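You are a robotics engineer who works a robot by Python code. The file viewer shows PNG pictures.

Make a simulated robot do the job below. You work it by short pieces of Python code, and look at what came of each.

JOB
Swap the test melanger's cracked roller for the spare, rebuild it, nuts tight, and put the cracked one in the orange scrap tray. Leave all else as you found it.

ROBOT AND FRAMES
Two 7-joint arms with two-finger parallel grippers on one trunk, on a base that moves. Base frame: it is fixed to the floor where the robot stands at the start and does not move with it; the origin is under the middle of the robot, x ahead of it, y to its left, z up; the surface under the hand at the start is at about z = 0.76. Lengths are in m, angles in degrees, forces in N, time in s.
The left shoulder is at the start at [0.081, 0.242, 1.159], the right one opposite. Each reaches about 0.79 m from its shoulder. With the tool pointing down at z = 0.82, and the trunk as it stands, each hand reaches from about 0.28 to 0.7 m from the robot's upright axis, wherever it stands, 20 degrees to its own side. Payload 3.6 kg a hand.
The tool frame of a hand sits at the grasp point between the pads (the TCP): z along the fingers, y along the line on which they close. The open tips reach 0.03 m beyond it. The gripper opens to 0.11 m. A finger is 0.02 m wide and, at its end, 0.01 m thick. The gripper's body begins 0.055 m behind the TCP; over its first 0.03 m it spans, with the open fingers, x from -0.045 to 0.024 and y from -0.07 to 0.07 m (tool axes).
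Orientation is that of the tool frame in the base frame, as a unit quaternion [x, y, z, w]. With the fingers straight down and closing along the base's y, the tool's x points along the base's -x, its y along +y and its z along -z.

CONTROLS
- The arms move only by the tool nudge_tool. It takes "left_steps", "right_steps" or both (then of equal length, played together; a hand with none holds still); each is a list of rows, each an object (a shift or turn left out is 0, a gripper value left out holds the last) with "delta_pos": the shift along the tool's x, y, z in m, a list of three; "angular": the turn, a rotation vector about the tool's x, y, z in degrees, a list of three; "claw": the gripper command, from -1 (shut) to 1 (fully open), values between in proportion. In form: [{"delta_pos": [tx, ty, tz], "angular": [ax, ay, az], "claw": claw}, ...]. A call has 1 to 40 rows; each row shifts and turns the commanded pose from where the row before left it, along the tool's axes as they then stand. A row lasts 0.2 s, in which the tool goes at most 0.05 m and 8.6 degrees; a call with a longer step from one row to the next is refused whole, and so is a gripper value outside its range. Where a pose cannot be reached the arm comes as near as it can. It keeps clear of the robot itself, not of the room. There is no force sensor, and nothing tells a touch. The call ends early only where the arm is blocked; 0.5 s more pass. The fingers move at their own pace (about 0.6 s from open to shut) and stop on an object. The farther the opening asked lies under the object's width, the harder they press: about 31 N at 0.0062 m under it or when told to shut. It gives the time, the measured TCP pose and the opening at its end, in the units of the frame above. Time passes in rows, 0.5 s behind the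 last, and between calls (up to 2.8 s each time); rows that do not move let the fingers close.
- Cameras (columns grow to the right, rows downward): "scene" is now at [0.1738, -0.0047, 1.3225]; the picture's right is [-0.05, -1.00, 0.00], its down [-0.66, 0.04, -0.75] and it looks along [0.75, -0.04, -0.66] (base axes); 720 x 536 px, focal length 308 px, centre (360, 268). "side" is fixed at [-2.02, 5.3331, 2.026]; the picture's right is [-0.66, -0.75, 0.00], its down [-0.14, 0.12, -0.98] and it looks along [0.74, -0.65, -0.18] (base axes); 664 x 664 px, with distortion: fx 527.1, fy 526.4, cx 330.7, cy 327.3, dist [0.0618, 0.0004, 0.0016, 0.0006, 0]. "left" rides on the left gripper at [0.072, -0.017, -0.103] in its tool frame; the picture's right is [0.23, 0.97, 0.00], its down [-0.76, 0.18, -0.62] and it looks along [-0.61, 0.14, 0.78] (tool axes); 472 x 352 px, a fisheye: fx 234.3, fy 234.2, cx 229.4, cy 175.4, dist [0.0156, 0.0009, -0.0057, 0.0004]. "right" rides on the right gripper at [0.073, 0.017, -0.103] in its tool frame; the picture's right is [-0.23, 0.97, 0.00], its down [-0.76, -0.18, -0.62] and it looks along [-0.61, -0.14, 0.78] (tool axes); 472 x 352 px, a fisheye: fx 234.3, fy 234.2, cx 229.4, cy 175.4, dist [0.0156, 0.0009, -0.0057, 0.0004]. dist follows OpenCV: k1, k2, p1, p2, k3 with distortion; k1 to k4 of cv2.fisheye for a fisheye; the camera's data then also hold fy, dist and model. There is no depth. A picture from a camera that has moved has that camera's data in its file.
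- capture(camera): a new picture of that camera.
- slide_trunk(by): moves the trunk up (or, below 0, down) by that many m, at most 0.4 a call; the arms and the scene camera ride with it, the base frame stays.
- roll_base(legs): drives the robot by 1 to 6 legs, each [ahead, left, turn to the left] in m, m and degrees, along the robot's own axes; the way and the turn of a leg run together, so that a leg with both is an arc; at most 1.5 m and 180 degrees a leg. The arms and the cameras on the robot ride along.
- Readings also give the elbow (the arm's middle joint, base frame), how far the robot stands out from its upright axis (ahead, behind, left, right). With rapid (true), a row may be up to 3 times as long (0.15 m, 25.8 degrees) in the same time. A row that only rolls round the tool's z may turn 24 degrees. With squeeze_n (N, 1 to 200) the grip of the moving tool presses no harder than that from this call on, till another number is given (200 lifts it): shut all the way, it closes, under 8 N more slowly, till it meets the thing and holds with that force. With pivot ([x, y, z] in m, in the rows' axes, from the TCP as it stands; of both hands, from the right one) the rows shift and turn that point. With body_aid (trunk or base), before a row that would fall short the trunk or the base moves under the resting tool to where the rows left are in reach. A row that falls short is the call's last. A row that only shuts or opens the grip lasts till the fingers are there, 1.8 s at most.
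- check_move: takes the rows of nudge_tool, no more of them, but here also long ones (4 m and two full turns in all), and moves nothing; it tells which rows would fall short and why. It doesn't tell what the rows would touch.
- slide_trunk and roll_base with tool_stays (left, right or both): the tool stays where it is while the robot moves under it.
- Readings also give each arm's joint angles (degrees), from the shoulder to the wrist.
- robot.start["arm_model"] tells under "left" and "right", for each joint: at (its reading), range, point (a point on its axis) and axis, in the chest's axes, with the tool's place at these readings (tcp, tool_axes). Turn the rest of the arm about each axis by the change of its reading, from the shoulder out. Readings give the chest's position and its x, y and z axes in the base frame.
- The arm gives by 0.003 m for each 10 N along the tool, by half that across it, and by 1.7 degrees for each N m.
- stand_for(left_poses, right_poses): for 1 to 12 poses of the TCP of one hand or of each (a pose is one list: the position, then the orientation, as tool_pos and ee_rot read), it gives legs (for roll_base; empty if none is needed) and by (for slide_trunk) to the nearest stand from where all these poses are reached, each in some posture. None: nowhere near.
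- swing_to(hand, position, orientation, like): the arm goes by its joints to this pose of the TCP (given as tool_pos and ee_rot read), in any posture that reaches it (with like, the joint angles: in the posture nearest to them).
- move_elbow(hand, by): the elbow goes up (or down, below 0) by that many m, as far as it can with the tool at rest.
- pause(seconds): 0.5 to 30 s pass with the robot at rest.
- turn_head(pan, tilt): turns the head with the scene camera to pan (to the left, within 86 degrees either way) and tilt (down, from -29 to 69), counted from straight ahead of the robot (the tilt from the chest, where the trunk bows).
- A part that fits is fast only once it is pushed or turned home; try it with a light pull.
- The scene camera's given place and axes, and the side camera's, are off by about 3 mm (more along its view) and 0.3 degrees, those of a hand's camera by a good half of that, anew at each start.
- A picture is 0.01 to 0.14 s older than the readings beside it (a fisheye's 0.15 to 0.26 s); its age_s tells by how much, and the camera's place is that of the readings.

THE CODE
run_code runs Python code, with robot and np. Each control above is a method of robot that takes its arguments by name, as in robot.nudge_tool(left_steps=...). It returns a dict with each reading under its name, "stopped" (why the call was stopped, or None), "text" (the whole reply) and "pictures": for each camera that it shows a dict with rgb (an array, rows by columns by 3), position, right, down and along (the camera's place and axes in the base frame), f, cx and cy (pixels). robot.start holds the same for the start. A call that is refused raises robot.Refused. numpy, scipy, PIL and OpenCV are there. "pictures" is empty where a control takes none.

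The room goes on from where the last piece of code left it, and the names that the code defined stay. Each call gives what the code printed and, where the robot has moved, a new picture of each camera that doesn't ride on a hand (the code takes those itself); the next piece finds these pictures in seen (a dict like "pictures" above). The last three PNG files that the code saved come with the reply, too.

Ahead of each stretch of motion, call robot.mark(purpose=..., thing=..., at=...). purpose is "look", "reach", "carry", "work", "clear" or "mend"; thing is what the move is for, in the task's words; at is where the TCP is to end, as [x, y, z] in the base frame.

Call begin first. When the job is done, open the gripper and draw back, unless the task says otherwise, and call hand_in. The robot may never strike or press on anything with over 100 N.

Request:
begin()

```text
The code runs in /workdir/runs/start0.
clock: 0.0
left_tool_pos: [0.4017, 0.0926, 1.2516]
left_ee_rot: [0.0, 1.0, -0.001, -0.001]
left_finger_gap: 0.1098
left_joint angles: [142.1, 25.6, -91.1, 94.1, -97.0, 130.0, -153.9]
left_elbow: [0.3001, 0.3481, 1.3553]
right_tool_pos: [0.3543, -0.2096, 1.2756]
right_ee_rot: [0.0, 1.0, 0.0, -0.001]
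right_finger_gap: 0.1101
right_joint angles: [149.5, 45.3, -91.6, 104.9, -103.5, 145.5, -170.1]
right_elbow: [0.2369, -0.4411, 1.3396]
trunk travel left (down, up): [-0.275, 0.488]
robot x, y, heading: [0.0012, 0.0013, -0.0]
stands out: [0.456, 0.27, 0.411, 0.508]
chest position: [0.0628, -0.0005, 1.1621]
chest axes: [[0.9852, 0.0, -0.1713], [0.0, 1.0, 0.0001], [0.1713, -0.0001, 0.9852]]
head pan, tilt: [-3.1, 41.5]
at 0 s; pictures: scene, side
```

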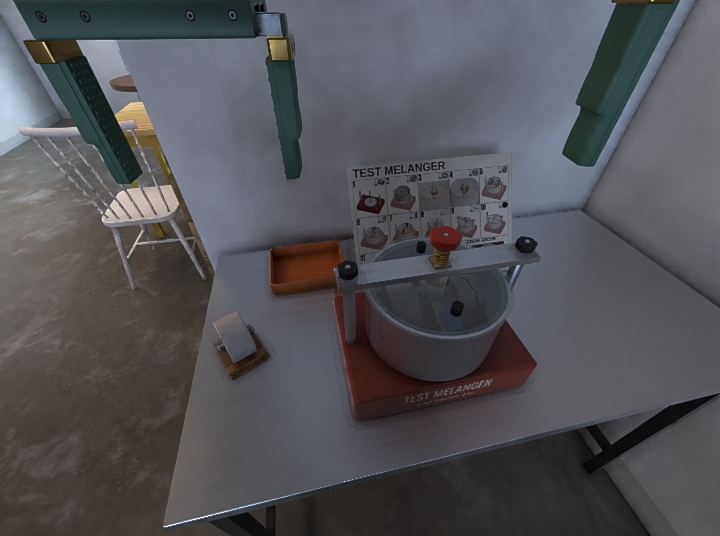

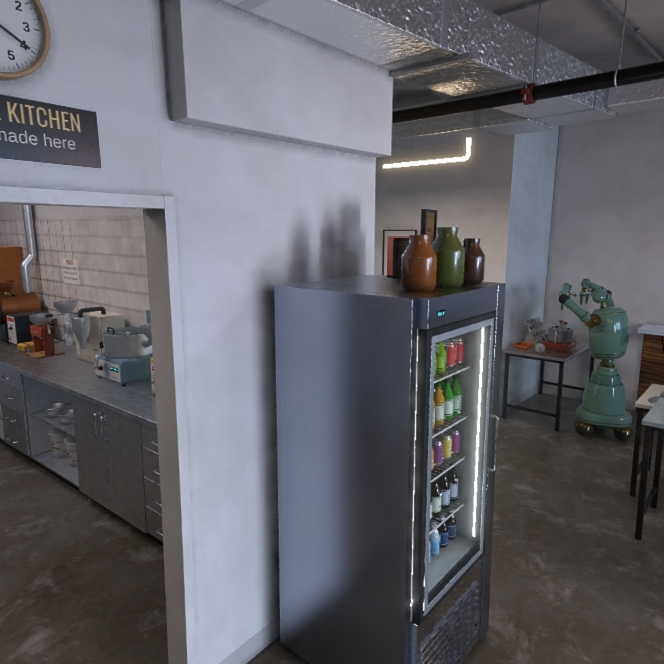

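```python
from PIL import Image
import numpy as np, cv2, os
print(os.getcwd())
print(robot.start.keys())
print(robot.start['arm_model'])
def save(p,name,crop=None,s=1):
    im=Image.fromarray(p['rgb'] if isinstance(p,dict) else p)
    if crop: im=im.crop(crop)
    if s!=1: im=im.resize((int(im.width*s),int(im.height*s)),Image.LANCZOS)
    im.save(name)
r=robot.capture(camera='scene'); print(r.keys()); print(r['text'])
S0=r['pictures']['scene']
print({k:v for k,v in S0.items() if k!='rgb'})
save(S0,'a.png',(320,140,560,430),4)
L0=robot.capture(camera='left')['pictures']['left']; R0=robot.capture(camera='right')['pictures']['right']
print({k:v for k,v in L0.items() if k!='rgb'})
save(L0,'b.png',None,2); save(R0,'c.png',None,2)
```

```text
/workdir/runs/start0
dict_keys(['stopped', 'text', 'clock', 'left_tool_pos', 'left_ee_rot', 'left_finger_gap', 'left_joint angles', 'left_elbow', 'right_tool_pos', 'right_ee_rot', 'right_finger_gap', 'right_joint angles', 'right_elbow', 'trunk travel left (down, up)', 'robot x, y, heading', 'stands out', 'chest position', 'chest axes', 'head pan, tilt', 'pictures', 'arm_model'])
{'left': {'at': [142.14, 25.59, -91.11, 94.1, -96.98, 130.0, -153.89], 'range': [[-66.0, 170.0], [-23.0, 147.0], [-147.0, 147.0], [2.0, 144.0], [-164.0, 164.0], [-164.0, 164.0], [-172.0, 172.0]], 'point': [[0.0194, 0.1738, 0.0002], [0.0194, 0.2418, 0.0002], [0.0712, 0.2822, 0.0669], [0.2001, 0.3502, 0.232], [0.2389, 0.2752, 0.279], [0.2859, 0.093, 0.3333], [0.2953, 0.093, 0.2792]], 'axis': [[0.0, -1.0, 0.0001], [-0.7898, 0.0, 0.6133], [-0.5532, -0.4319, -0.7124], [0.7845, 0.0175, -0.6198], [-0.2399, 0.9303, -0.2775], [0.2889, 0.7784, 0.5574], [-0.171, 0.0006, 0.9853]], 'slides': [False, False, False, False, False, False, False], 'tcp': [0.3184, 0.0929, 0.1461], 'tool_axes':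 [[-0.9853, -0.0014, -0.171], [-0.0013, 1.0, -0.0008], [0.171, -0.0006, -0.9853]]}, 'right': {'at': [149.52, 45.29, -91.61, 104.91, -103.5, 145.49, -170.13], 'range': [[-66.0, 170.0], [-23.0, 147.0], [-147.0, 147.0], [2.0, 144.0], [-164.0, 164.0], [-164.0, 164.0], [-172.0, 172.0]], 'point': [[0.0194, -0.1736, 0.0002], [0.0194, -0.2416, 0.0002], [0.0527, -0.3082, 0.057], [0.1418, -0.4429, 0.2069], [0.1805, -0.3781, 0.2673], [0.2352, -0.2092, 0.35], [0.2446, -0.2092, 0.2958]], 'axis': [[0.0, -1.0, 0.0001], [0.8621, 0.0, -0.5067], [0.3565, -0.7107, 0.6065], [-0.8516, 0.0198, 0.5238], [0.2796, 0.8624, 0.4219], [-0.0612, 0.8532, -0.518], [0.1709, 0.0003, -0.9853]], 'slides': [False, False, False, False, False, False, False], 'tcp': [0.2677, -0.2092, 0.1628], 'tool_axes': [[-0.9853, -0.0004, -0.1709], [-0.0005, 1.0, 0.0003], [0.1709, 0.0003, -0.9853]]}}
dict_keys(['stopped', 'text', 'taken', 'pictures'])
taken
{'position': array([ 0.1738, -0.0047,  1.3225]), 'right': array([-0.0543, -0.9985,  0.    ]), 'down': array([-0.6626,  0.0361, -0.7481]), 'along': array([ 0.747 , -0.0406, -0.6635]), 'f': 308.2, 'cx': 360.0, 'cy': 268.0, 'age_s': 0.024}
{'position': array([0.3279, 0.0751, 1.3538]), 'right': array([-2.279e-01,  9.737e-01,  3.000e-04]), 'down': array([0.7623, 0.1783, 0.6222]), 'along': array([ 0.6057,  0.142 , -0.7829]), 'f': 234.3, 'cx': 229.4, 'cy': 175.4, 'fy': 234.2, 'dist': array([ 0.0156,  0.0009, -0.0057,  0.0004]), 'model': 'fisheye', 'age_s': 0.186}
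at 0 s; pictures: a.png, b.png, c.png
```

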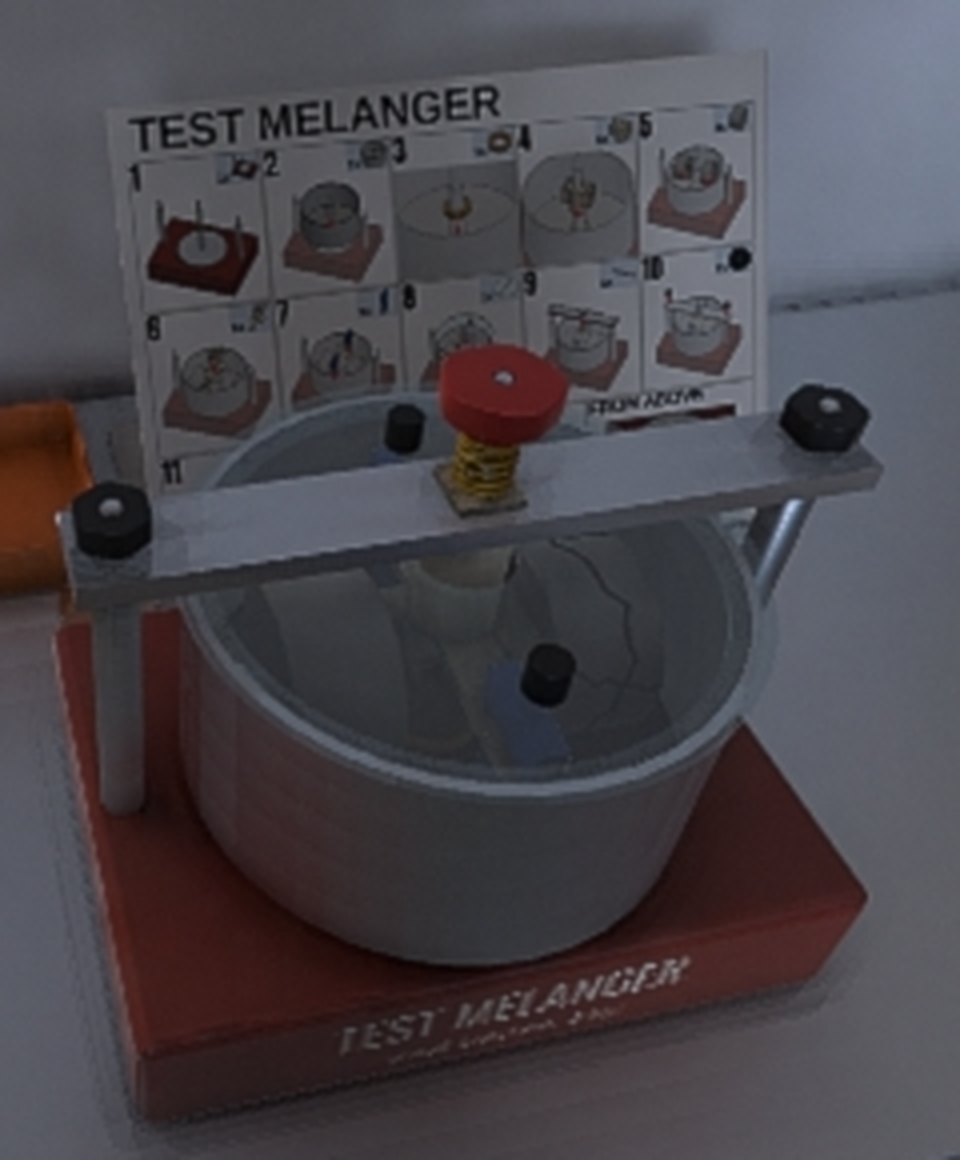

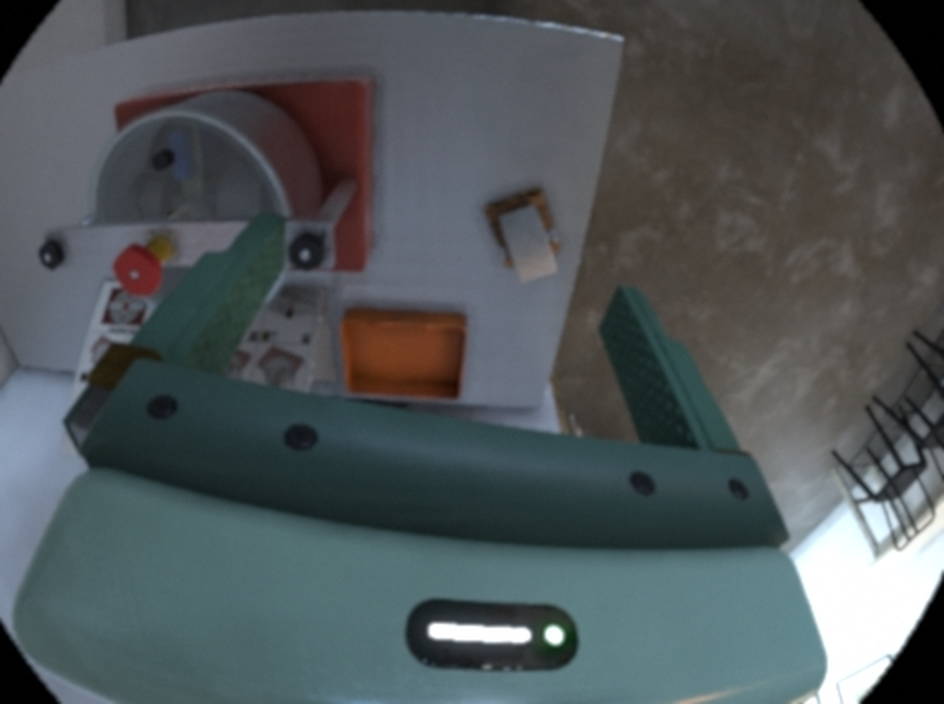

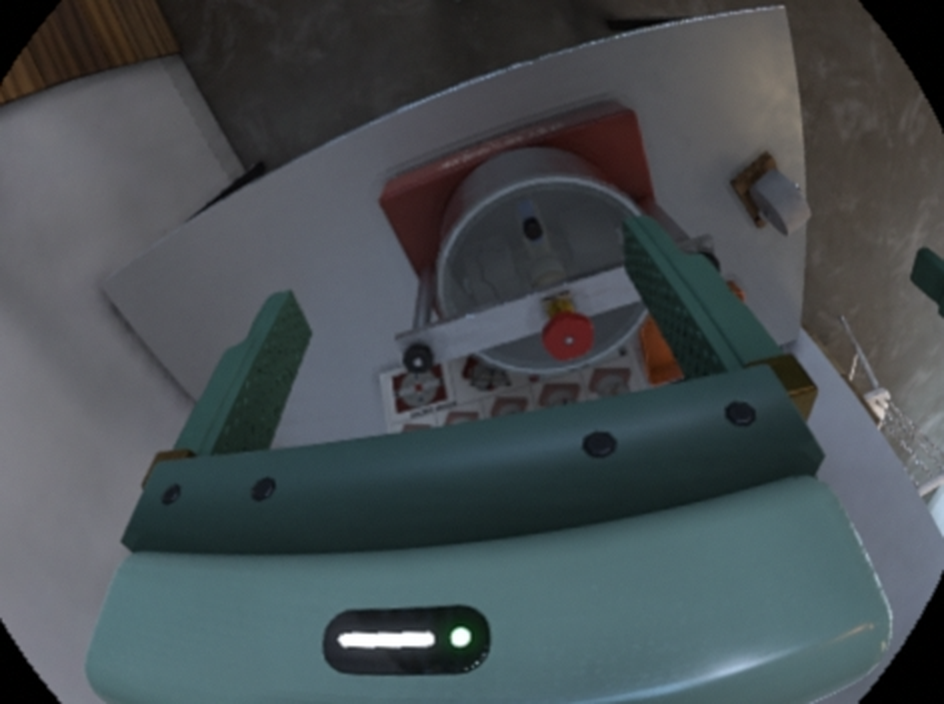

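```python
def avg(cam,n=6):
    ps=[robot.capture(camera=cam)['pictures'][cam] for _ in range(n)]
    p=dict(ps[-1]); p['rgb']=np.mean([q['rgb'].astype(float) for q in ps],0).round().astype(np.uint8)
    print('std',np.mean(np.std([q['rgb'].astype(float) for q in ps],0)))
    return p
def bright(im,g=0.65):
    a=im['rgb'] if isinstance(im,dict) else im
    return (255*(a/255.)**g).astype(np.uint8)
S0=avg('scene',8)
save(bright(S0),'a.png',(340,145,520,270),7)
save(bright(S0),'b.png',(190,230,360,400),6)
save(bright(S0),'c.png',(330,215,550,360),6)
```

```text
std 0.7299527344898354
at 0 s; pictures: a.png, b.png, c.png
```

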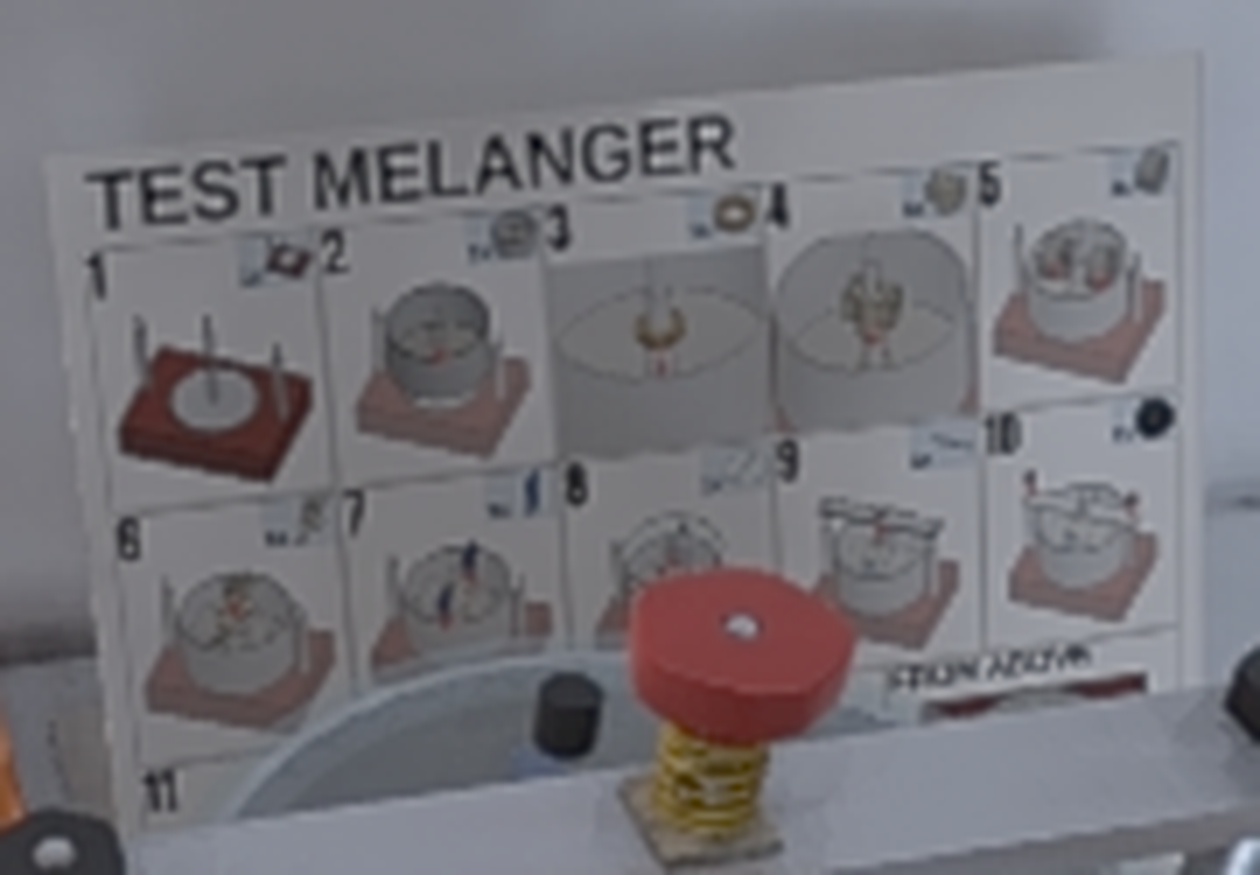

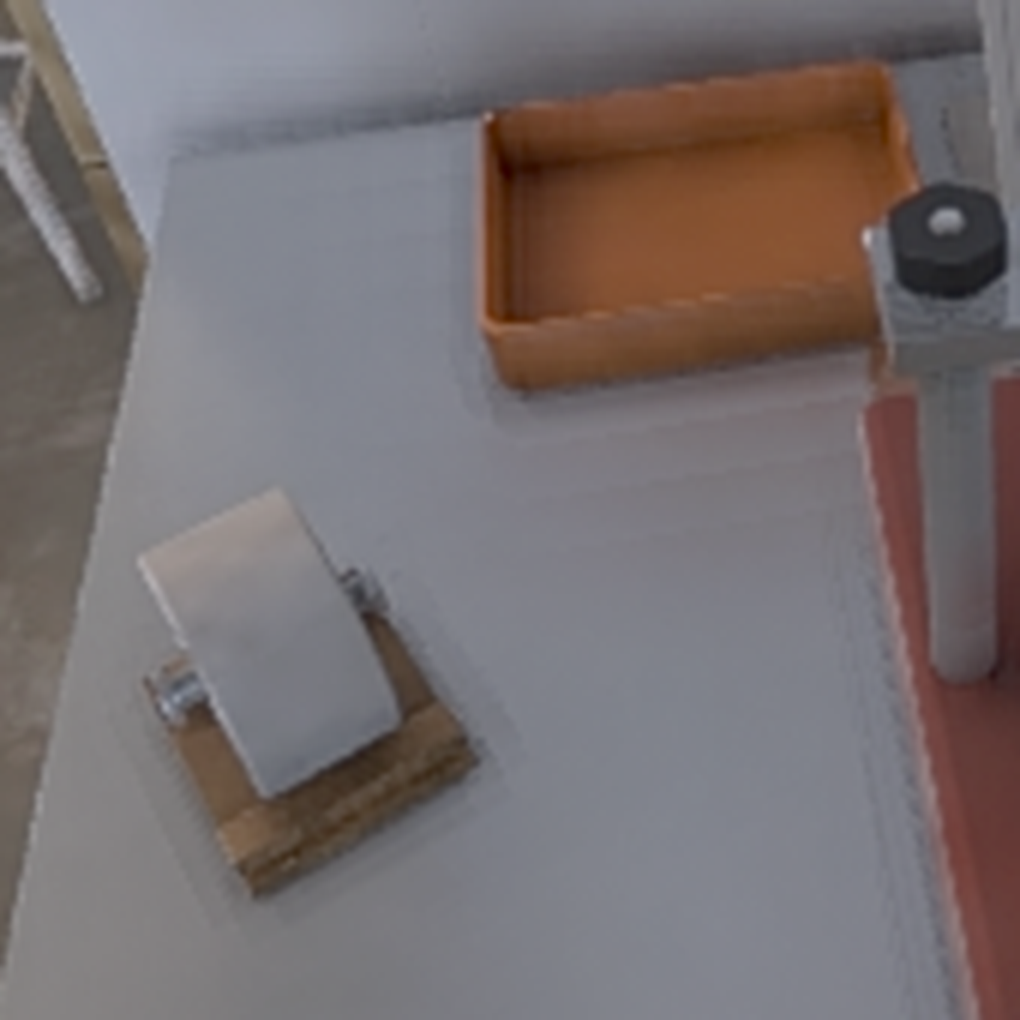

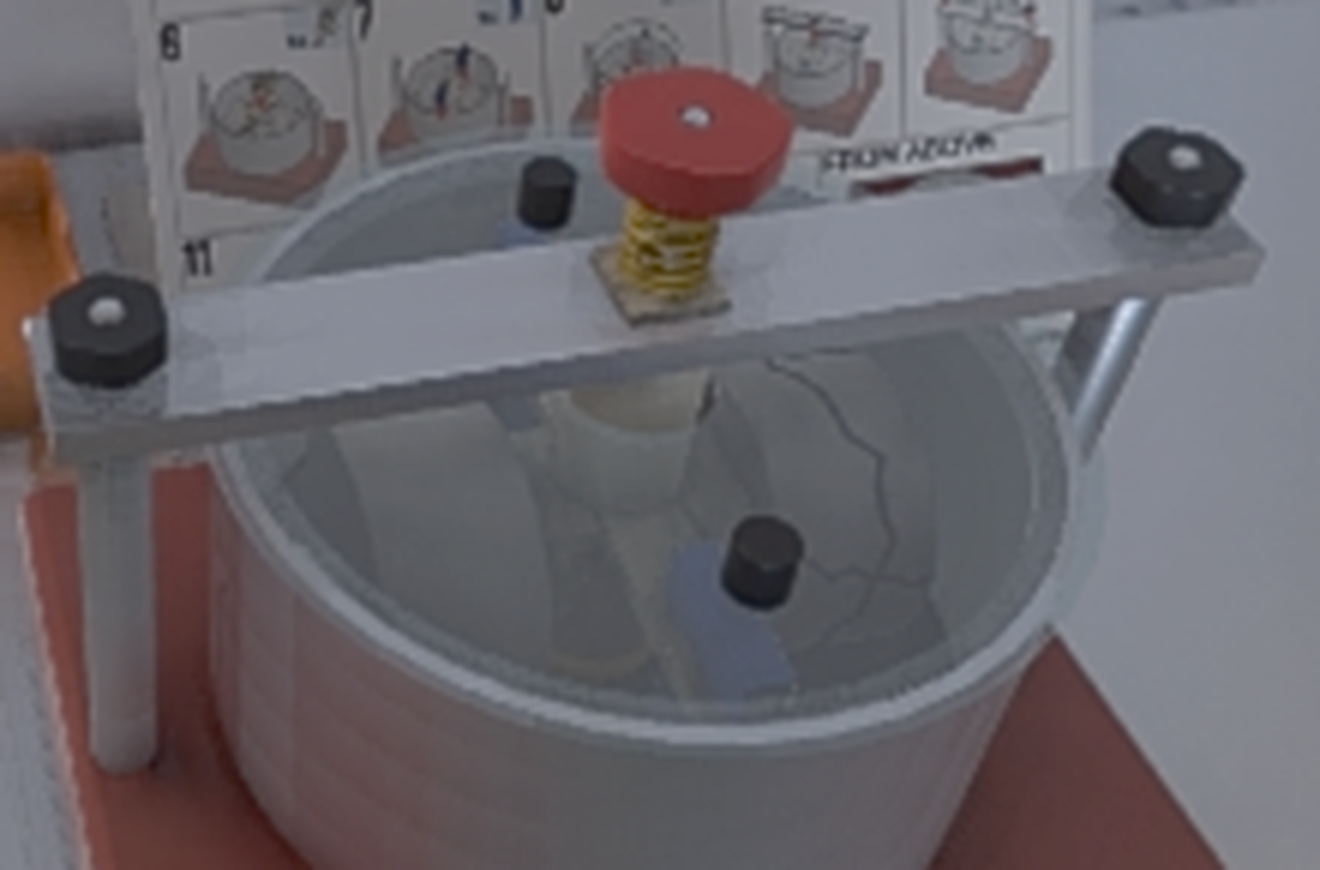

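```python
L0=avg('left',8); R0=avg('right',8)
def rot180(a): return np.ascontiguousarray(a[::-1,::-1])
save(rot180(bright(R0)[60:230,170:380]),'a.png',None,6)
save(rot180(bright(L0)[30:215,10:200]),'b.png',None,6)
save(rot180(bright(L0)[80:215,160:300]),'c.png',None,6)
```

```text
std 4.40030560935221
std 3.315500913119566
at 0 s; pictures: a.png, b.png, c.png
```

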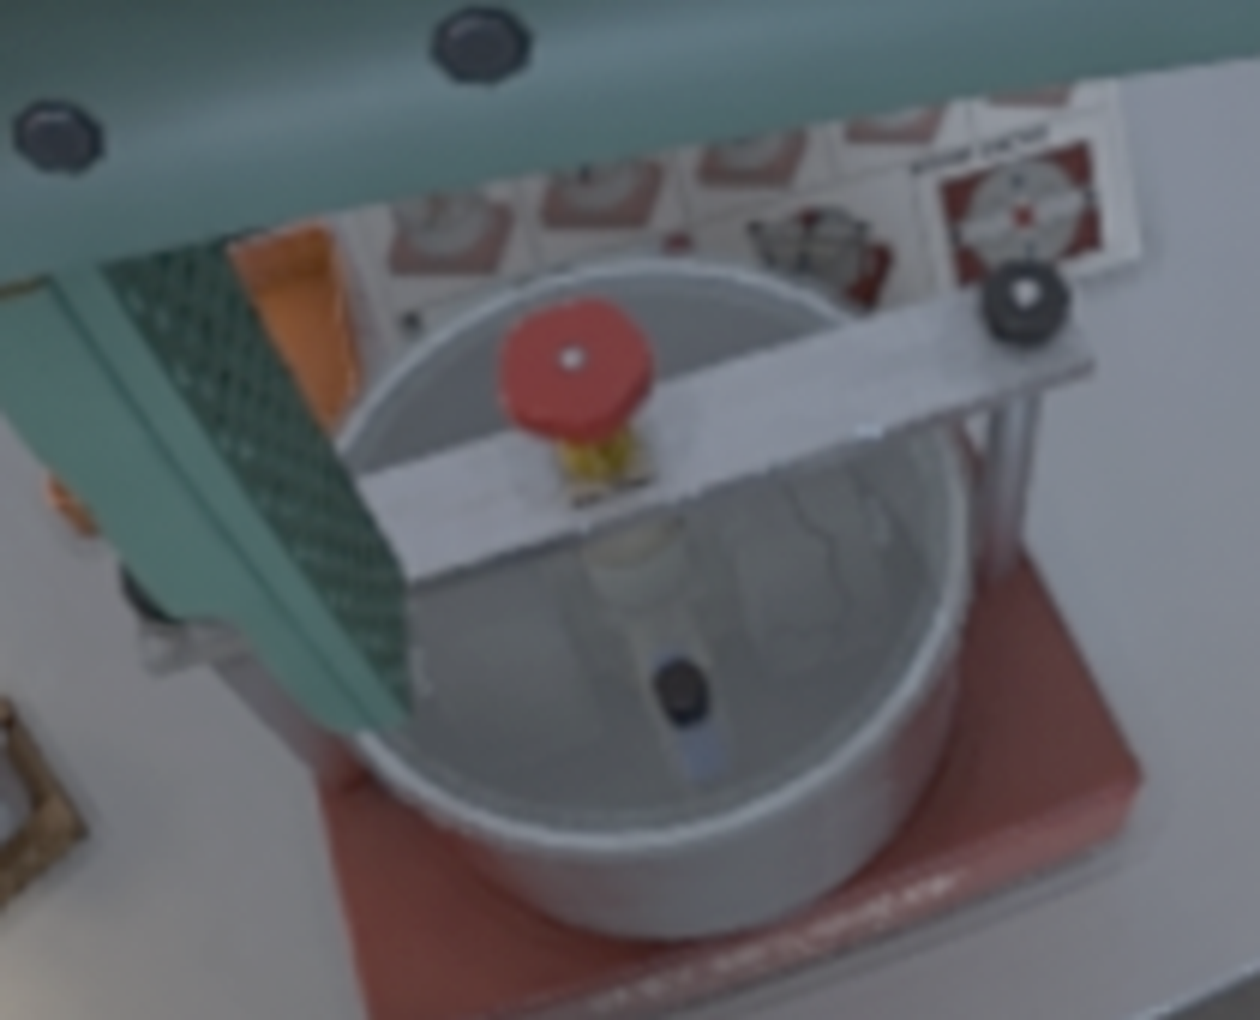

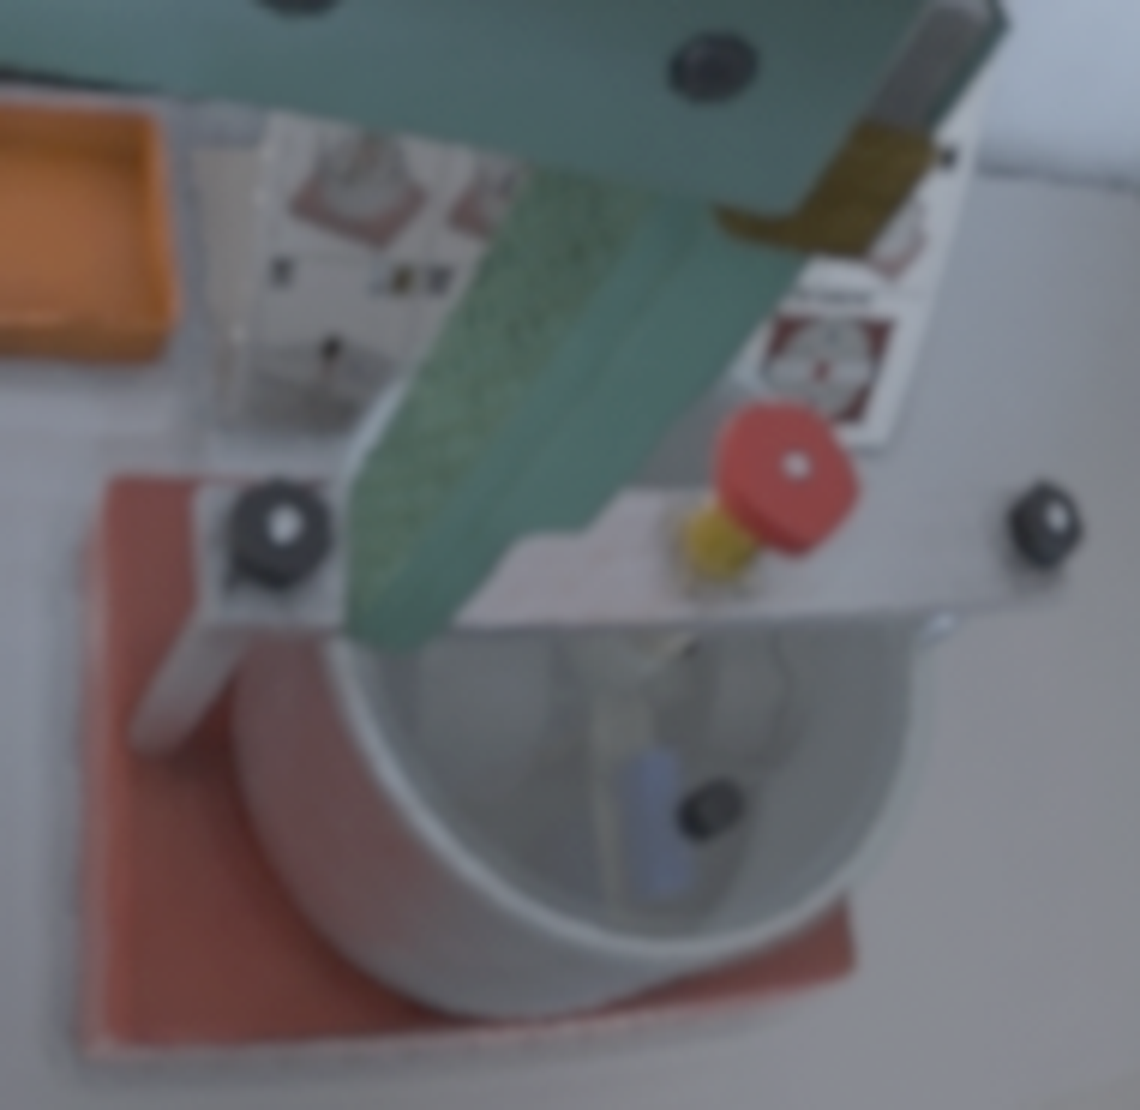

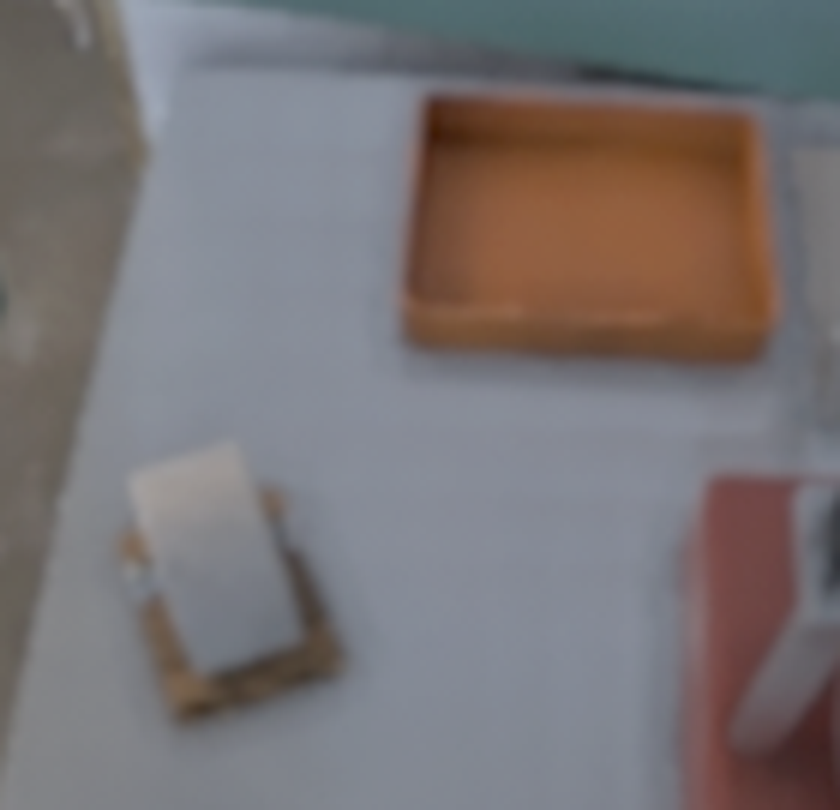

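```python
from scipy.spatial.transform import Rotation as Rot
from scipy.optimize import least_squares
np.set_printoptions(precision=4,suppress=True,linewidth=160)
def ray(p,u,v):
    x=(u-p['cx'])/p['f']; y=(v-p['cy'])/p.get('fy',p['f'])
    if p.get('model')=='fisheye':
        k=p['dist']; td=np.hypot(x,y); t=td
        for _ in range(20): t=td/(1+k[0]*t**2+k[1]*t**4+k[2]*t**6+k[3]*t**8)
        s=np.sin(t)/max(td,1e-9); d=np.array([x*s,y*s,np.cos(t)])
    else: d=np.array([x,y,1.])
    w=d[0]*np.array(p['right'])+d[1]*np.array(p['down'])+d[2]*np.array(p['along'])
    return np.array(p['position']),w/np.linalg.norm(w)
def proj(p,X):
    X=np.asarray(X,float); D=X-np.array(p['position'])
    x=D@np.array(p['right']); y=D@np.array(p['down']); z=D@np.array(p['along'])
    if p.get('model')=='fisheye':
        k=p['dist']; r=np.hypot(x,y); t=np.arctan2(r,z); td=t*(1+k[0]*t**2+k[1]*t**4+k[2]*t**6+k[3]*t**8)
        s=td/np.maximum(r,1e-9)
        return np.stack([p['cx']+p['f']*x*s,p['cy']+p['fy']*y*s],-1)
    return np.stack([p['cx']+p['f']*x/z,p['cy']+p['f']*y/z],-1)
def tri(*obs):
    A=np.zeros((3,3)); b=np.zeros(3)
    for p,u,v in obs:
        o,d=ray(p,u,v); M=np.eye(3)-np.outer(d,d); A+=M; b+=M@o
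    X=np.linalg.solve(A,b)
    return X,[np.round(proj(p,X)-[u,v],1).tolist() for p,u,v in obs]
def onz(p,u,v,z):
    o,d=ray(p,u,v); return o+d*(z-o[2])/d[2]
print('knob',tri((S0,445.83,234.5),(R0,284.83,170.33),(L0,67.33,137.5)))
print('nutL',tri((S0,347.67,266.83),(L0,152.67,127.33)))
print('nutR',tri((S0,527.33,241.33),(R0,209.17,181.5),(L0,23.83,128.5)))
print('peg',tri((S0,457.5,305),(R0,266.67,116.17),(L0,79.67,81.67)))
print('table corner near-left',tri((S0,164,526),(R0,391.5,3.5),(L0,311,18.5)))
print('table corner far-left',tri((S0,219,256),(L0,300-180/6,215-65/6)))
print('tray corner',tri((S0,190+487/6,230+325/6),(L0,300-407/6,215-300/6)))
print('base corner top near-left',tri((S0,320+140/4,140+1058/4),(L0,200-110/6,215-1040/6)))
print('base corner top near-right',tri((S0,320+866/4,140+895/4),(R0,380-1141/6,230-770/6)))
for n,(u,v) in dict(nl=(164,526),fl=(219,256),fr=(582,210),nr=(719,394),r2=(719,310)).items(): print(n,onz(S0,u,v,0.76))
```

```text
knob (array([ 0.5399, -0.1525,  1.0585]), [[0.8, -0.7], [-0.1, -0.8], [0.5, 0.4]])
nutL (array([ 0.5131, -0.0063,  1.0254]), [[0.8, -0.6], [0.9, -0.4]])
nutR (array([ 0.5612, -0.2983,  1.024 ]), [[0.6, -0.5], [-0.0, -0.9], [0.2, 0.6]])
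peg (array([ 0.467 , -0.1647,  0.9842]), [[1.0, -0.7], [0.0, -0.5], [0.7, 0.1]])
table corner near-left (array([0.2737, 0.265 , 0.7617]), [[1.7, -1.2], [0.0, -0.9], [0.4, 0.6]])
table corner far-left (array([0.8814, 0.3597, 0.7611]), [[1.1, -0.4], [0.9, -0.2]])
tray corner (array([0.7112, 0.1761, 0.8055]), [[1.1, -0.6], [1.0, -0.3]])
base corner top near-left (array([ 0.3992, -0.0106,  0.8314]), [[1.1, -0.7], [0.9, -0.3]])
base corner top near-right (array([ 0.4561, -0.3344,  0.8299]), [[-1.0, -0.9], [-0.6, -0.6]])
nl [0.2727 0.2677 0.76  ]
fl [0.8811 0.3631 0.76  ]
fr [ 1.0698 -0.8297  0.76  ]
nr [ 0.4134 -0.6946  0.76  ]
r2 [ 0.6099 -0.8856  0.76  ]
at 0 s; pictures: none, as the robot has not moved
```

```python
Sd=avg('side',4)
save(bright(Sd,0.8),'a.png',(490,260,664,450),6)
print({k:v for k,v in Sd.items() if k!='rgb'})
def Rdown(yaw):
    # tool pointing down; yaw=0: closing along base y, camera on the robot's side; yaw CCW from above
    return Rot.from_euler('z',yaw,degrees=True)*Rot.from_quat([0,1,0,0])
def pose(p,yaw): return list(map(float,p))+Rdown(yaw).as_quat().tolist()
print(onz(S0,237,338,0.82), onz(S0,308,268,0.77))
try:
    r=robot.stand_for(left_poses=[pose([0.548,-0.215,0.9],9),pose([0.548,-0.215,1.1],9),pose([0.52,0.25,0.83],30),pose([0.77,0.1,0.83],9)],
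                  right_poses=[pose([0.538,-0.152,1.12],9),pose([0.513,-0.006,1.05],9),pose([0.56,-0.5,0.8],9)])
    print(r)
except Exception as e: print(e)
```

```text
std 0.6029196467650458
{'position': array([-2.02  ,  5.3331,  2.026 ]), 'right': array([-0.6613, -0.7501,  0.    ]), 'down': array([-0.1375,  0.1212, -0.9831]), 'along': array([ 0.7374, -0.6501, -0.1832]), 'f': 527.1, 'cx': 330.7, 'cy': 327.3, 'fy': 526.4, 'dist': array([0.0618, 0.0004, 0.0016, 0.0006, 0.    ]), 'model': 'radial', 'age_s': 0.096}
[0.5465 0.216  0.82  ] [0.8035 0.1018 0.77  ]
{'stopped': None, 'text': 'legs: [[0.15, -0.075, 0.0], [0.0, 0.0, -15.0]]\nby: 0.1', 'legs': [[0.15, -0.075, 0.0], [0.0, 0.0, -15.0]], 'by': 0.1, 'pictures': {}}
at 0 s; pictures: scene, side, a.png
```

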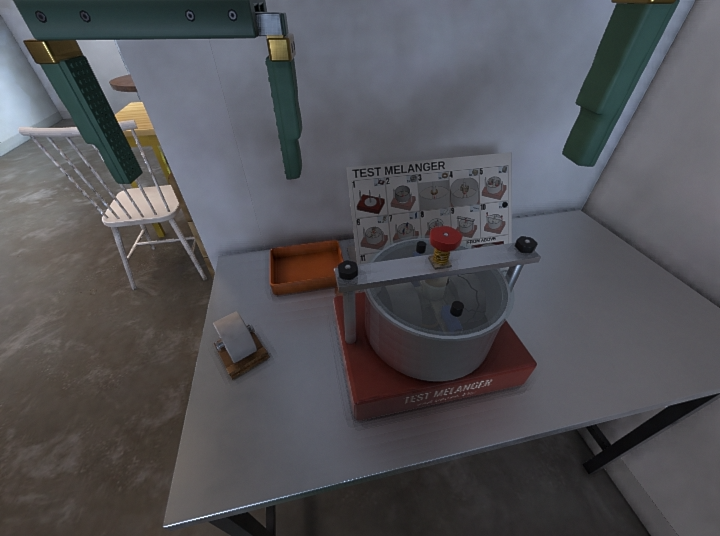

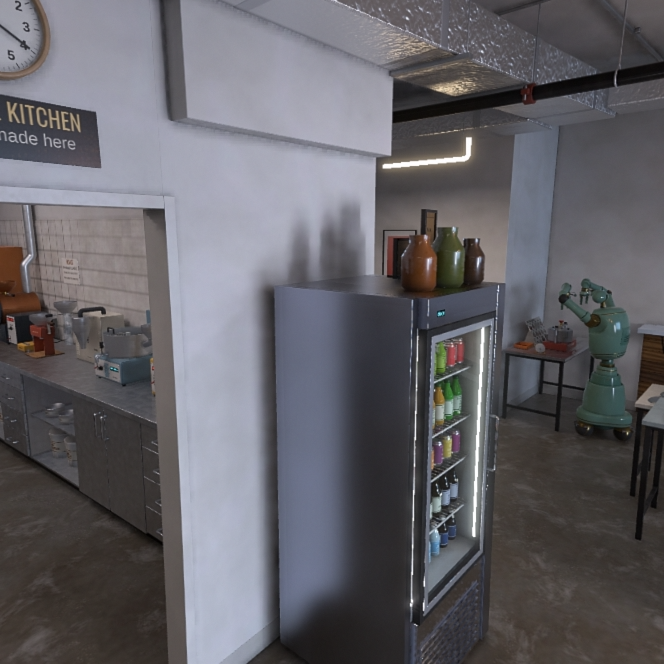

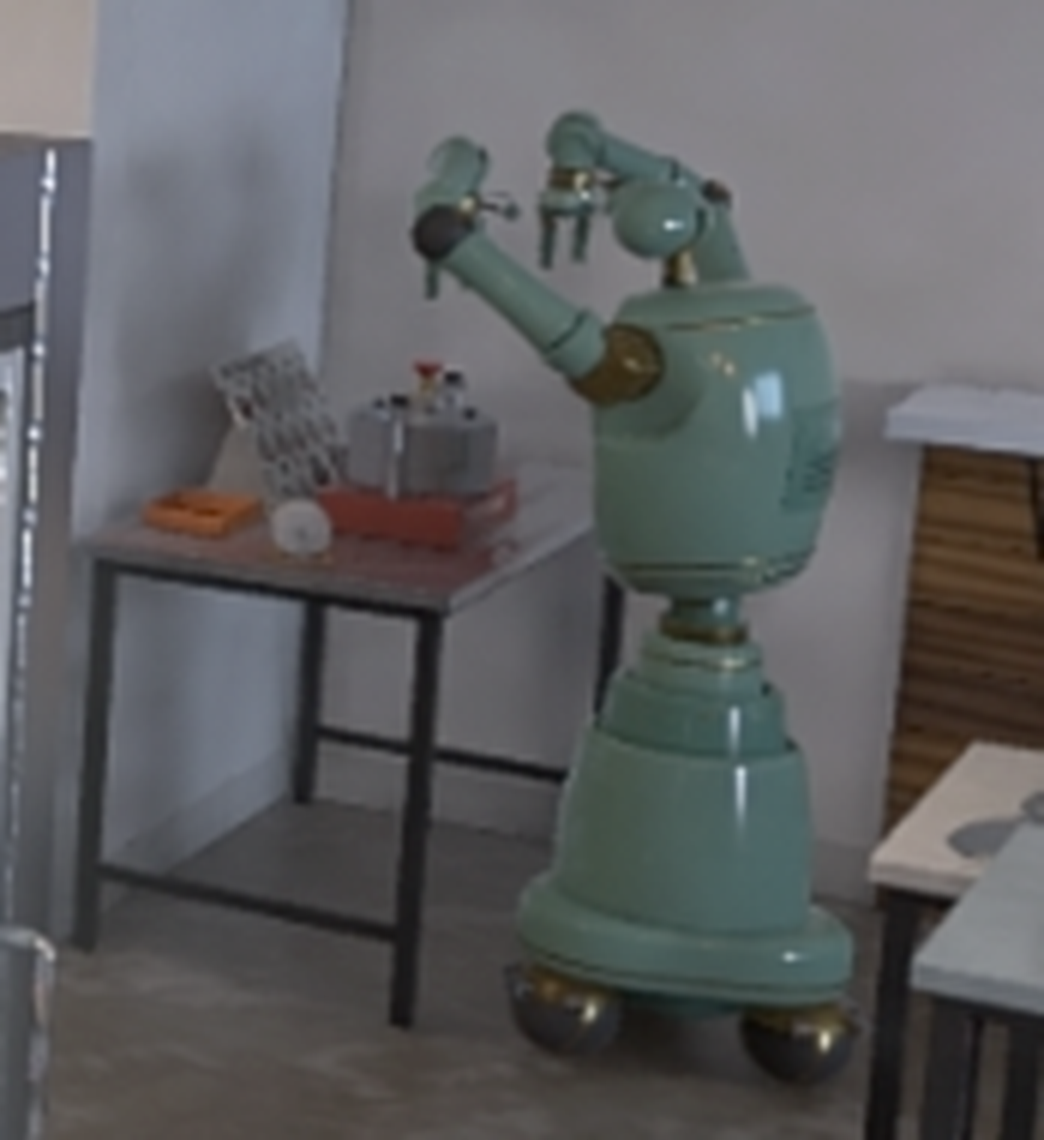

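```python
AM=robot.start['arm_model']
def fk_chest(h,q):
    m=AM[h]; Rm=np.eye(3); t=np.zeros(3); pts=[]
    for i in range(7):
        a=np.array(m['axis'][i]); a=a/np.linalg.norm(a); p=np.array(m['point'][i])
        pts.append(Rm@p+t)
        Ri=Rot.from_rotvec(a*np.radians(q[i]-m['at'][i])).as_matrix()
        t=t+Rm@(p-Ri@p); Rm=Rm@Ri
    return Rm@np.array(m['tcp'])+t, Rm@np.array(m['tool_axes']).T, np.array(pts)
def fk(h,q,cp,cR):
    p,Rm,pts=fk_chest(h,q); return cp+cR@p, cR@Rm, cp+pts@cR.T
cp0=np.array(robot.start['chest position']); cR0=np.array(robot.start['chest axes']).T
for h in('left','right'):
    p,Rm,pts=fk(h,robot.start[h+'_joint angles'],cp0,cR0); print(p,Rot.from_matrix(Rm).as_quat(),'\n',pts)
def ik(h,P,Rt,q0,cp,cR,free7=False):
    lo,hi=np.array(AM[h]['range']).T
    def f(q):
        p,Rm,_=fk(h,q,cp,cR)
        e=Rot.from_matrix(Rt.as_matrix().T@Rm).as_rotvec()
        if free7: e=(Rm[:,2]-Rt.as_matrix()[:,2])
        return np.r_[(p-P)*1000,e*200,(q-q0)*0.003]
    s=least_squares(f,np.clip(q0,lo+1,hi-1),bounds=(lo,hi),max_nfev=60)
    return s.x,np.linalg.norm(s.fun[:6])
C=np.array([0.538,-0.152,0]); TH=9.2
U=np.array([np.cos(np.radians(TH)),np.sin(np.radians(TH)),0]); V=np.array([-U[1],U[0],0]); Z=np.array([0,0,1.])
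def M(u,v,z): return C+u*U+v*V+z*Z
def toM(p): d=np.asarray(p)-C; return np.array([d@U,d@V,d[2]])
print(toM([0.5465,0.216,0.82]),toM([0.8035,0.1018,0.77]),toM([0,0,0]))
def stand(u,v,hd,dz=0):
    Rb=Rot.from_euler('z',hd,degrees=True).as_matrix(); b=M(u,v,0)
    return b+Rb@(cp0+[0,0,dz]),Rb@cR0
tg={'left':[(0,0.148,1.03),(0,0,1.05),(0,0,1.14),(0,-0.06,0.9),(0,-0.06,1.08),(0.07,0.36,0.83),(0.28,0.21,0.84),(-0.13,0.25,0.78)],
    'right':[(0,-0.148,1.03),(0,0,1.05),(0,0,1.14),(0.07,0,0.92),(-0.07,0,0.92),(-0.1,-0.25,0.78),(0.1,-0.4,0.8),(-0.05,-0.5,0.8)]}
for st in [(-0.43,0.05,9),(-0.41,0.05,9)]:
    cp,cR=stand(*st); print('stand',st,M(st[0],st[1],0))
    for h in tg:
        for t in tg[h]:
            q,e=ik(h,M(*t),Rdown(TH),np.array(AM[h]['at']),cp,cR,True); print(h,t,q.round(0),round(e,1))
```

```text
[0.4016 0.0924 1.2513] [-0.0007  1.     -0.0003 -0.0003] 
 [[0.0819 0.1733 1.159 ]
 [0.0819 0.2413 1.159 ]
 [0.1444 0.2817 1.2158]
 [0.2998 0.3497 1.3563]
 [0.3461 0.2747 1.3959]
 [0.4017 0.0925 1.4413]
 [0.4017 0.0925 1.3864]]
[ 0.3545 -0.2098  1.2766] [ 0.0002  1.      0.0004 -0.0004] 
 [[ 0.0819 -0.1741  1.159 ]
 [ 0.0819 -0.2421  1.1589]
 [ 0.1245 -0.3087  1.2092]
 [ 0.238  -0.4435  1.3415]
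 [ 0.2865 -0.3787  1.3944]
 [ 0.3546 -0.2098  1.4666]
 [ 0.3545 -0.2098  1.4116]]
[0.0672 0.3619 0.82  ] [0.3027 0.2081 0.77  ] [-0.5068  0.2361  0.    ]
stand (-0.43, 0.05, 9) [ 0.1055 -0.1714  0.    ]
left (0, 0.148, 1.03) [ 116.   31.  -98.  113. -109.  103. -154.] 0.0
left (0, 0, 1.05) [ 118.    4.  -96.   92. -104.  103. -154.] 0.0
left (0, 0, 1.14) [ 127.    3.  -91.   84. -101.  114. -154.] 0.0
left (0, -0.06, 0.9) [ 100.   -8. -103.   80. -115.   92. -154.] 0.0
left (0, -0.06, 1.08) [ 120.   -7.  -93.   77. -104.  108. -154.] 0.0
left (0.07, 0.36, 0.83) [  96.   53. -110.   96. -118.   79. -154.] 0.0
left (0.28, 0.21, 0.84) [  88.   -2.  -90.   11. -118.   86. -150.] 31.5
left (-0.13, 0.25, 0.78) [  98.   43. -135.  134. -146.   70. -154.] 0.0
right (0, -0.148, 1.03) [ 116.   48.  -97.  119. -113.  109. -170.] 0.0
right (0, 0, 1.05) [ 119.   22.  -97.  106. -105.  103. -170.] 0.0
right (0, 0, 1.14) [ 124.   21.  -88.   99. -106.  120. -170.] 0.0
right (0.07, 0, 0.92) [ 100.   18.  -99.   91. -120.   97. -170.] 0.0
right (-0.07, 0, 0.92) [ 108.   21. -107.  122. -117.   88. -170.] 0.0
right (-0.1, -0.25, 0.78) [  90.   67. -122.  128. -141.   72. -170.] 0.0
right (0.1, -0.4, 0.8) [  87.   57. -103.   71. -111.   77. -170.] 0.0
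right (-0.05, -0.5, 0.8) [ 103.   84. -125.   91. -109.   68. -170.] 0.0
stand (-0.41, 0.05, 9) [ 0.1253 -0.1682  0.    ]
left (0, 0.148, 1.03) [ 116.   32.  -97.  117. -109.  103. -154.] 0.0
left (0, 0, 1.05) [ 117.    5.  -93.   96. -106.  105. -154.] 0.0
left (0, 0, 1.14) [ 127.    4.  -90.   89. -100.  114. -154.] 0.0
left (0, -0.06, 0.9) [ 100.   -8. -103.   84. -115.   91. -154.] 0.0
left (0, -0.06, 1.08) [ 120.   -6.  -92.   82. -103.  108. -154.] 0.0
left (0.07, 0.36, 0.83) [  97.   56. -111.  101. -119.   79. -154.] 0.0
left (0.28, 0.21, 0.84) [  88.   -2.  -93.   11. -116.   89.  -97.] 17.1
left (-0.13, 0.25, 0.78) [  99.   42. -138.  137. -150.   70. -154.] 0.0
right (0, -0.148, 1.03) [ 116.   50.  -97.  123. -113.  108. -170.] 0.0
right (0, 0, 1.05) [ 117.   23.  -93.  111. -108.  106. -170.] 0.0
right (0, 0, 1.14) [ 124.   21.  -87.  104. -105.  119. -170.] 0.0
right (0.07, 0, 0.92) [ 102.   19. -101.   96. -118.   95. -170.] 0.0
right (-0.07, 0, 0.92) [ 106.   21. -106.  126. -120.   90. -170.] 0.0
right (-0.1, -0.25, 0.78) [  91.   69. -124.  131. -144.   73. -170.] 0.0
right (0.1, -0.4, 0.8) [  89.   60. -106.   77. -111.   75. -170.] 0.0
right (-0.05, -0.5, 0.8) [ 107.   88. -130.   95. -112.   68. -170.] 0.0
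at 0 s; pictures: none, as the robot has not moved
```

```python
print('counter foot',onz(R0,88,27,0),'wall foot',onz(R0,120,85,0), 'table leg', onz(S0,590,470,0))
cf=onz(R0,88,27,0); tgt=M(-0.42,0.06,0)
assert np.linalg.norm((cf-tgt)[:2])>0.55
d=Rot.from_euler('z',-TH/2,degrees=True).apply(tgt-[0.0012,0.0013,0])
robot.mark(purpose='reach',thing='test melanger',at=[0.49,-0.31,1.276])
r=robot.roll_base(legs=[[float(d[0]),float(d[1]),TH]]); print(r['text'])
r=robot.turn_head(pan=-5,tilt=46); print(r['text']); ST=r
```

```text
counter foot [ 0.045  -1.0097  0.    ] wall foot [ 0.4822 -0.9476  0.    ] table leg [ 0.4858 -0.8782  0.    ]
clock: 2.2
left_tool_pos: [0.4931, -0.0078, 1.2505]
left_ee_rot: [-0.081, 0.997, 0.0, 0.0]
left_finger_gap: 0.1098
left_joint angles: [142.1, 25.6, -91.1, 94.1, -97.0, 130.0, -153.9]
left_elbow: [0.3497, 0.2326, 1.3543]
right_tool_pos: [0.4951, -0.3141, 1.2751]
right_ee_rot: [-0.08, 0.997, 0.001, -0.001]
right_finger_gap: 0.1101
right_joint angles: [149.5, 45.3, -91.6, 105.0, -103.5, 145.5, -170.1]
right_elbow: [0.4169, -0.5617, 1.3421]
trunk travel left (down, up): [-0.275, 0.488]
robot x, y, heading: [0.1111, -0.1636, 9.2]
stands out: [0.457, 0.308, 0.411, 0.509]
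chest position: [0.1729, -0.153, 1.1634]
chest axes: [[0.9727, 0.1564, -0.1716], [-0.1586, 0.9873, 0.0006], [0.1695, 0.0267, 0.9852]]
head pan, tilt: [-3.1, 41.5]
clock: 3.2
left_tool_pos: [0.4938, -0.0064, 1.2504]
left_ee_rot: [-0.081, 0.997, 0.0, 0.0]
left_finger_gap: 0.1098
left_joint angles: [142.1, 25.6, -91.1, 94.1, -97.0, 130.0, -153.9]
left_elbow: [0.3497, 0.2326, 1.3543]
right_tool_pos: [0.4948, -0.3128, 1.2751]
right_ee_rot: [-0.08, 0.997, 0.0, -0.001]
right_finger_gap: 0.1101
right_joint angles: [149.5, 45.3, -91.6, 105.0, -103.5, 145.5, -170.1]
right_elbow: [0.4169, -0.5617, 1.3421]
trunk travel left (down, up): [-0.275, 0.488]
robot x, y, heading: [0.1109, -0.1634, 9.2]
stands out: [0.456, 0.308, 0.411, 0.508]
chest position: [0.172, -0.1519, 1.1623]
chest axes: [[0.9727, 0.1563, -0.1713], [-0.1586, 0.9873, 0.0], [0.1691, 0.0271, 0.9852]]
head pan, tilt: [-5.1, 46.0]
at 3 s; pictures: scene, side
```

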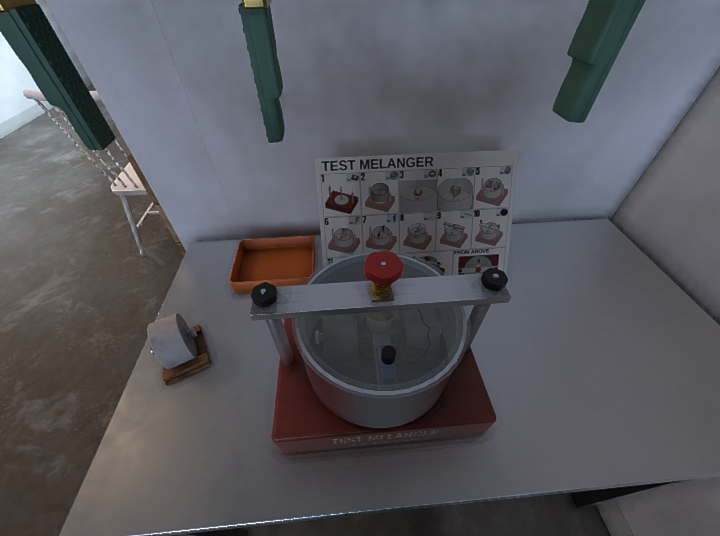

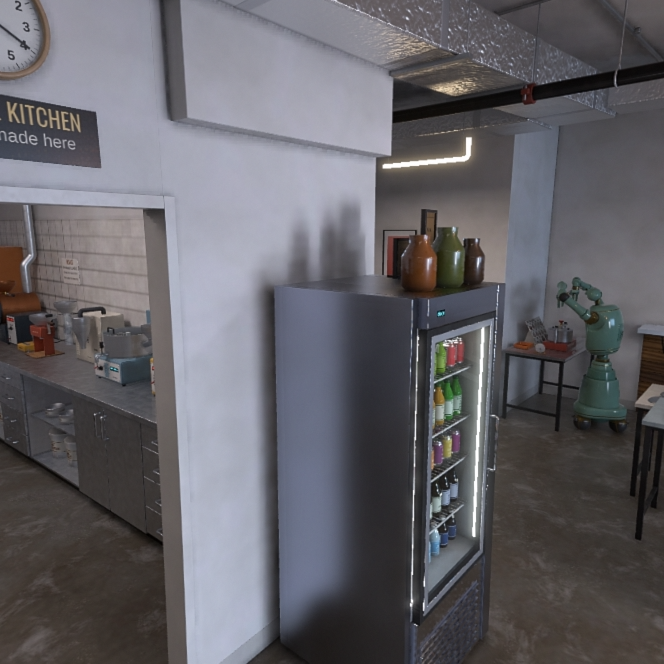

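```python
S1=avg('scene',8); L1=avg('left',10); R1=avg('right',10)
for p in (S1,L1,R1): print({k:v for k,v in p.items() if k!='rgb'})
save(bright(S1),'a.png',(240,235,520,435),5)
save(bright(L1),'b.png',(0,0,320,220),4)
save(bright(R1),'c.png',(140,0,460,220),4)
```

```text
std 0.7290774663874676
std 3.8783324516431374
std 3.5672503559686852
{'position': array([ 0.2806, -0.1422,  1.316 ]), 'right': array([ 0.0707, -0.9975,  0.    ]), 'down': array([-0.7179, -0.0509, -0.6942]), 'along': array([ 0.6925,  0.0491, -0.7197]), 'f': 308.2, 'cx': 360.0, 'cy': 268.0, 'age_s': 0.022}
{'position': array([ 0.4237, -0.0361,  1.3535]), 'right': array([-0.3796,  0.9251,  0.0002]), 'down': array([0.7236, 0.2968, 0.6231]), 'along': array([ 0.5764,  0.2368, -0.7822]), 'f': 234.3, 'cx': 229.4, 'cy': 175.4, 'fy': 234.2, 'dist': array([ 0.0156,  0.0009, -0.0057,  0.0004]), 'model': 'fisheye', 'age_s': 0.184}
{'position': array([ 0.4206, -0.3079,  1.3792]), 'right': array([ 0.0682,  0.9977, -0.0009]), 'down': array([ 0.7822, -0.0529,  0.6208]), 'along': array([ 0.6193, -0.043 , -0.784 ]), 'f': 234.3, 'cx': 229.4, 'cy': 175.4, 'fy': 234.2, 'dist': array([ 0.0156,  0.0009, -0.0057,  0.0004]), 'model': 'fisheye', 'age_s': 0.19}
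at 3 s; pictures: a.png, b.png, c.png
```

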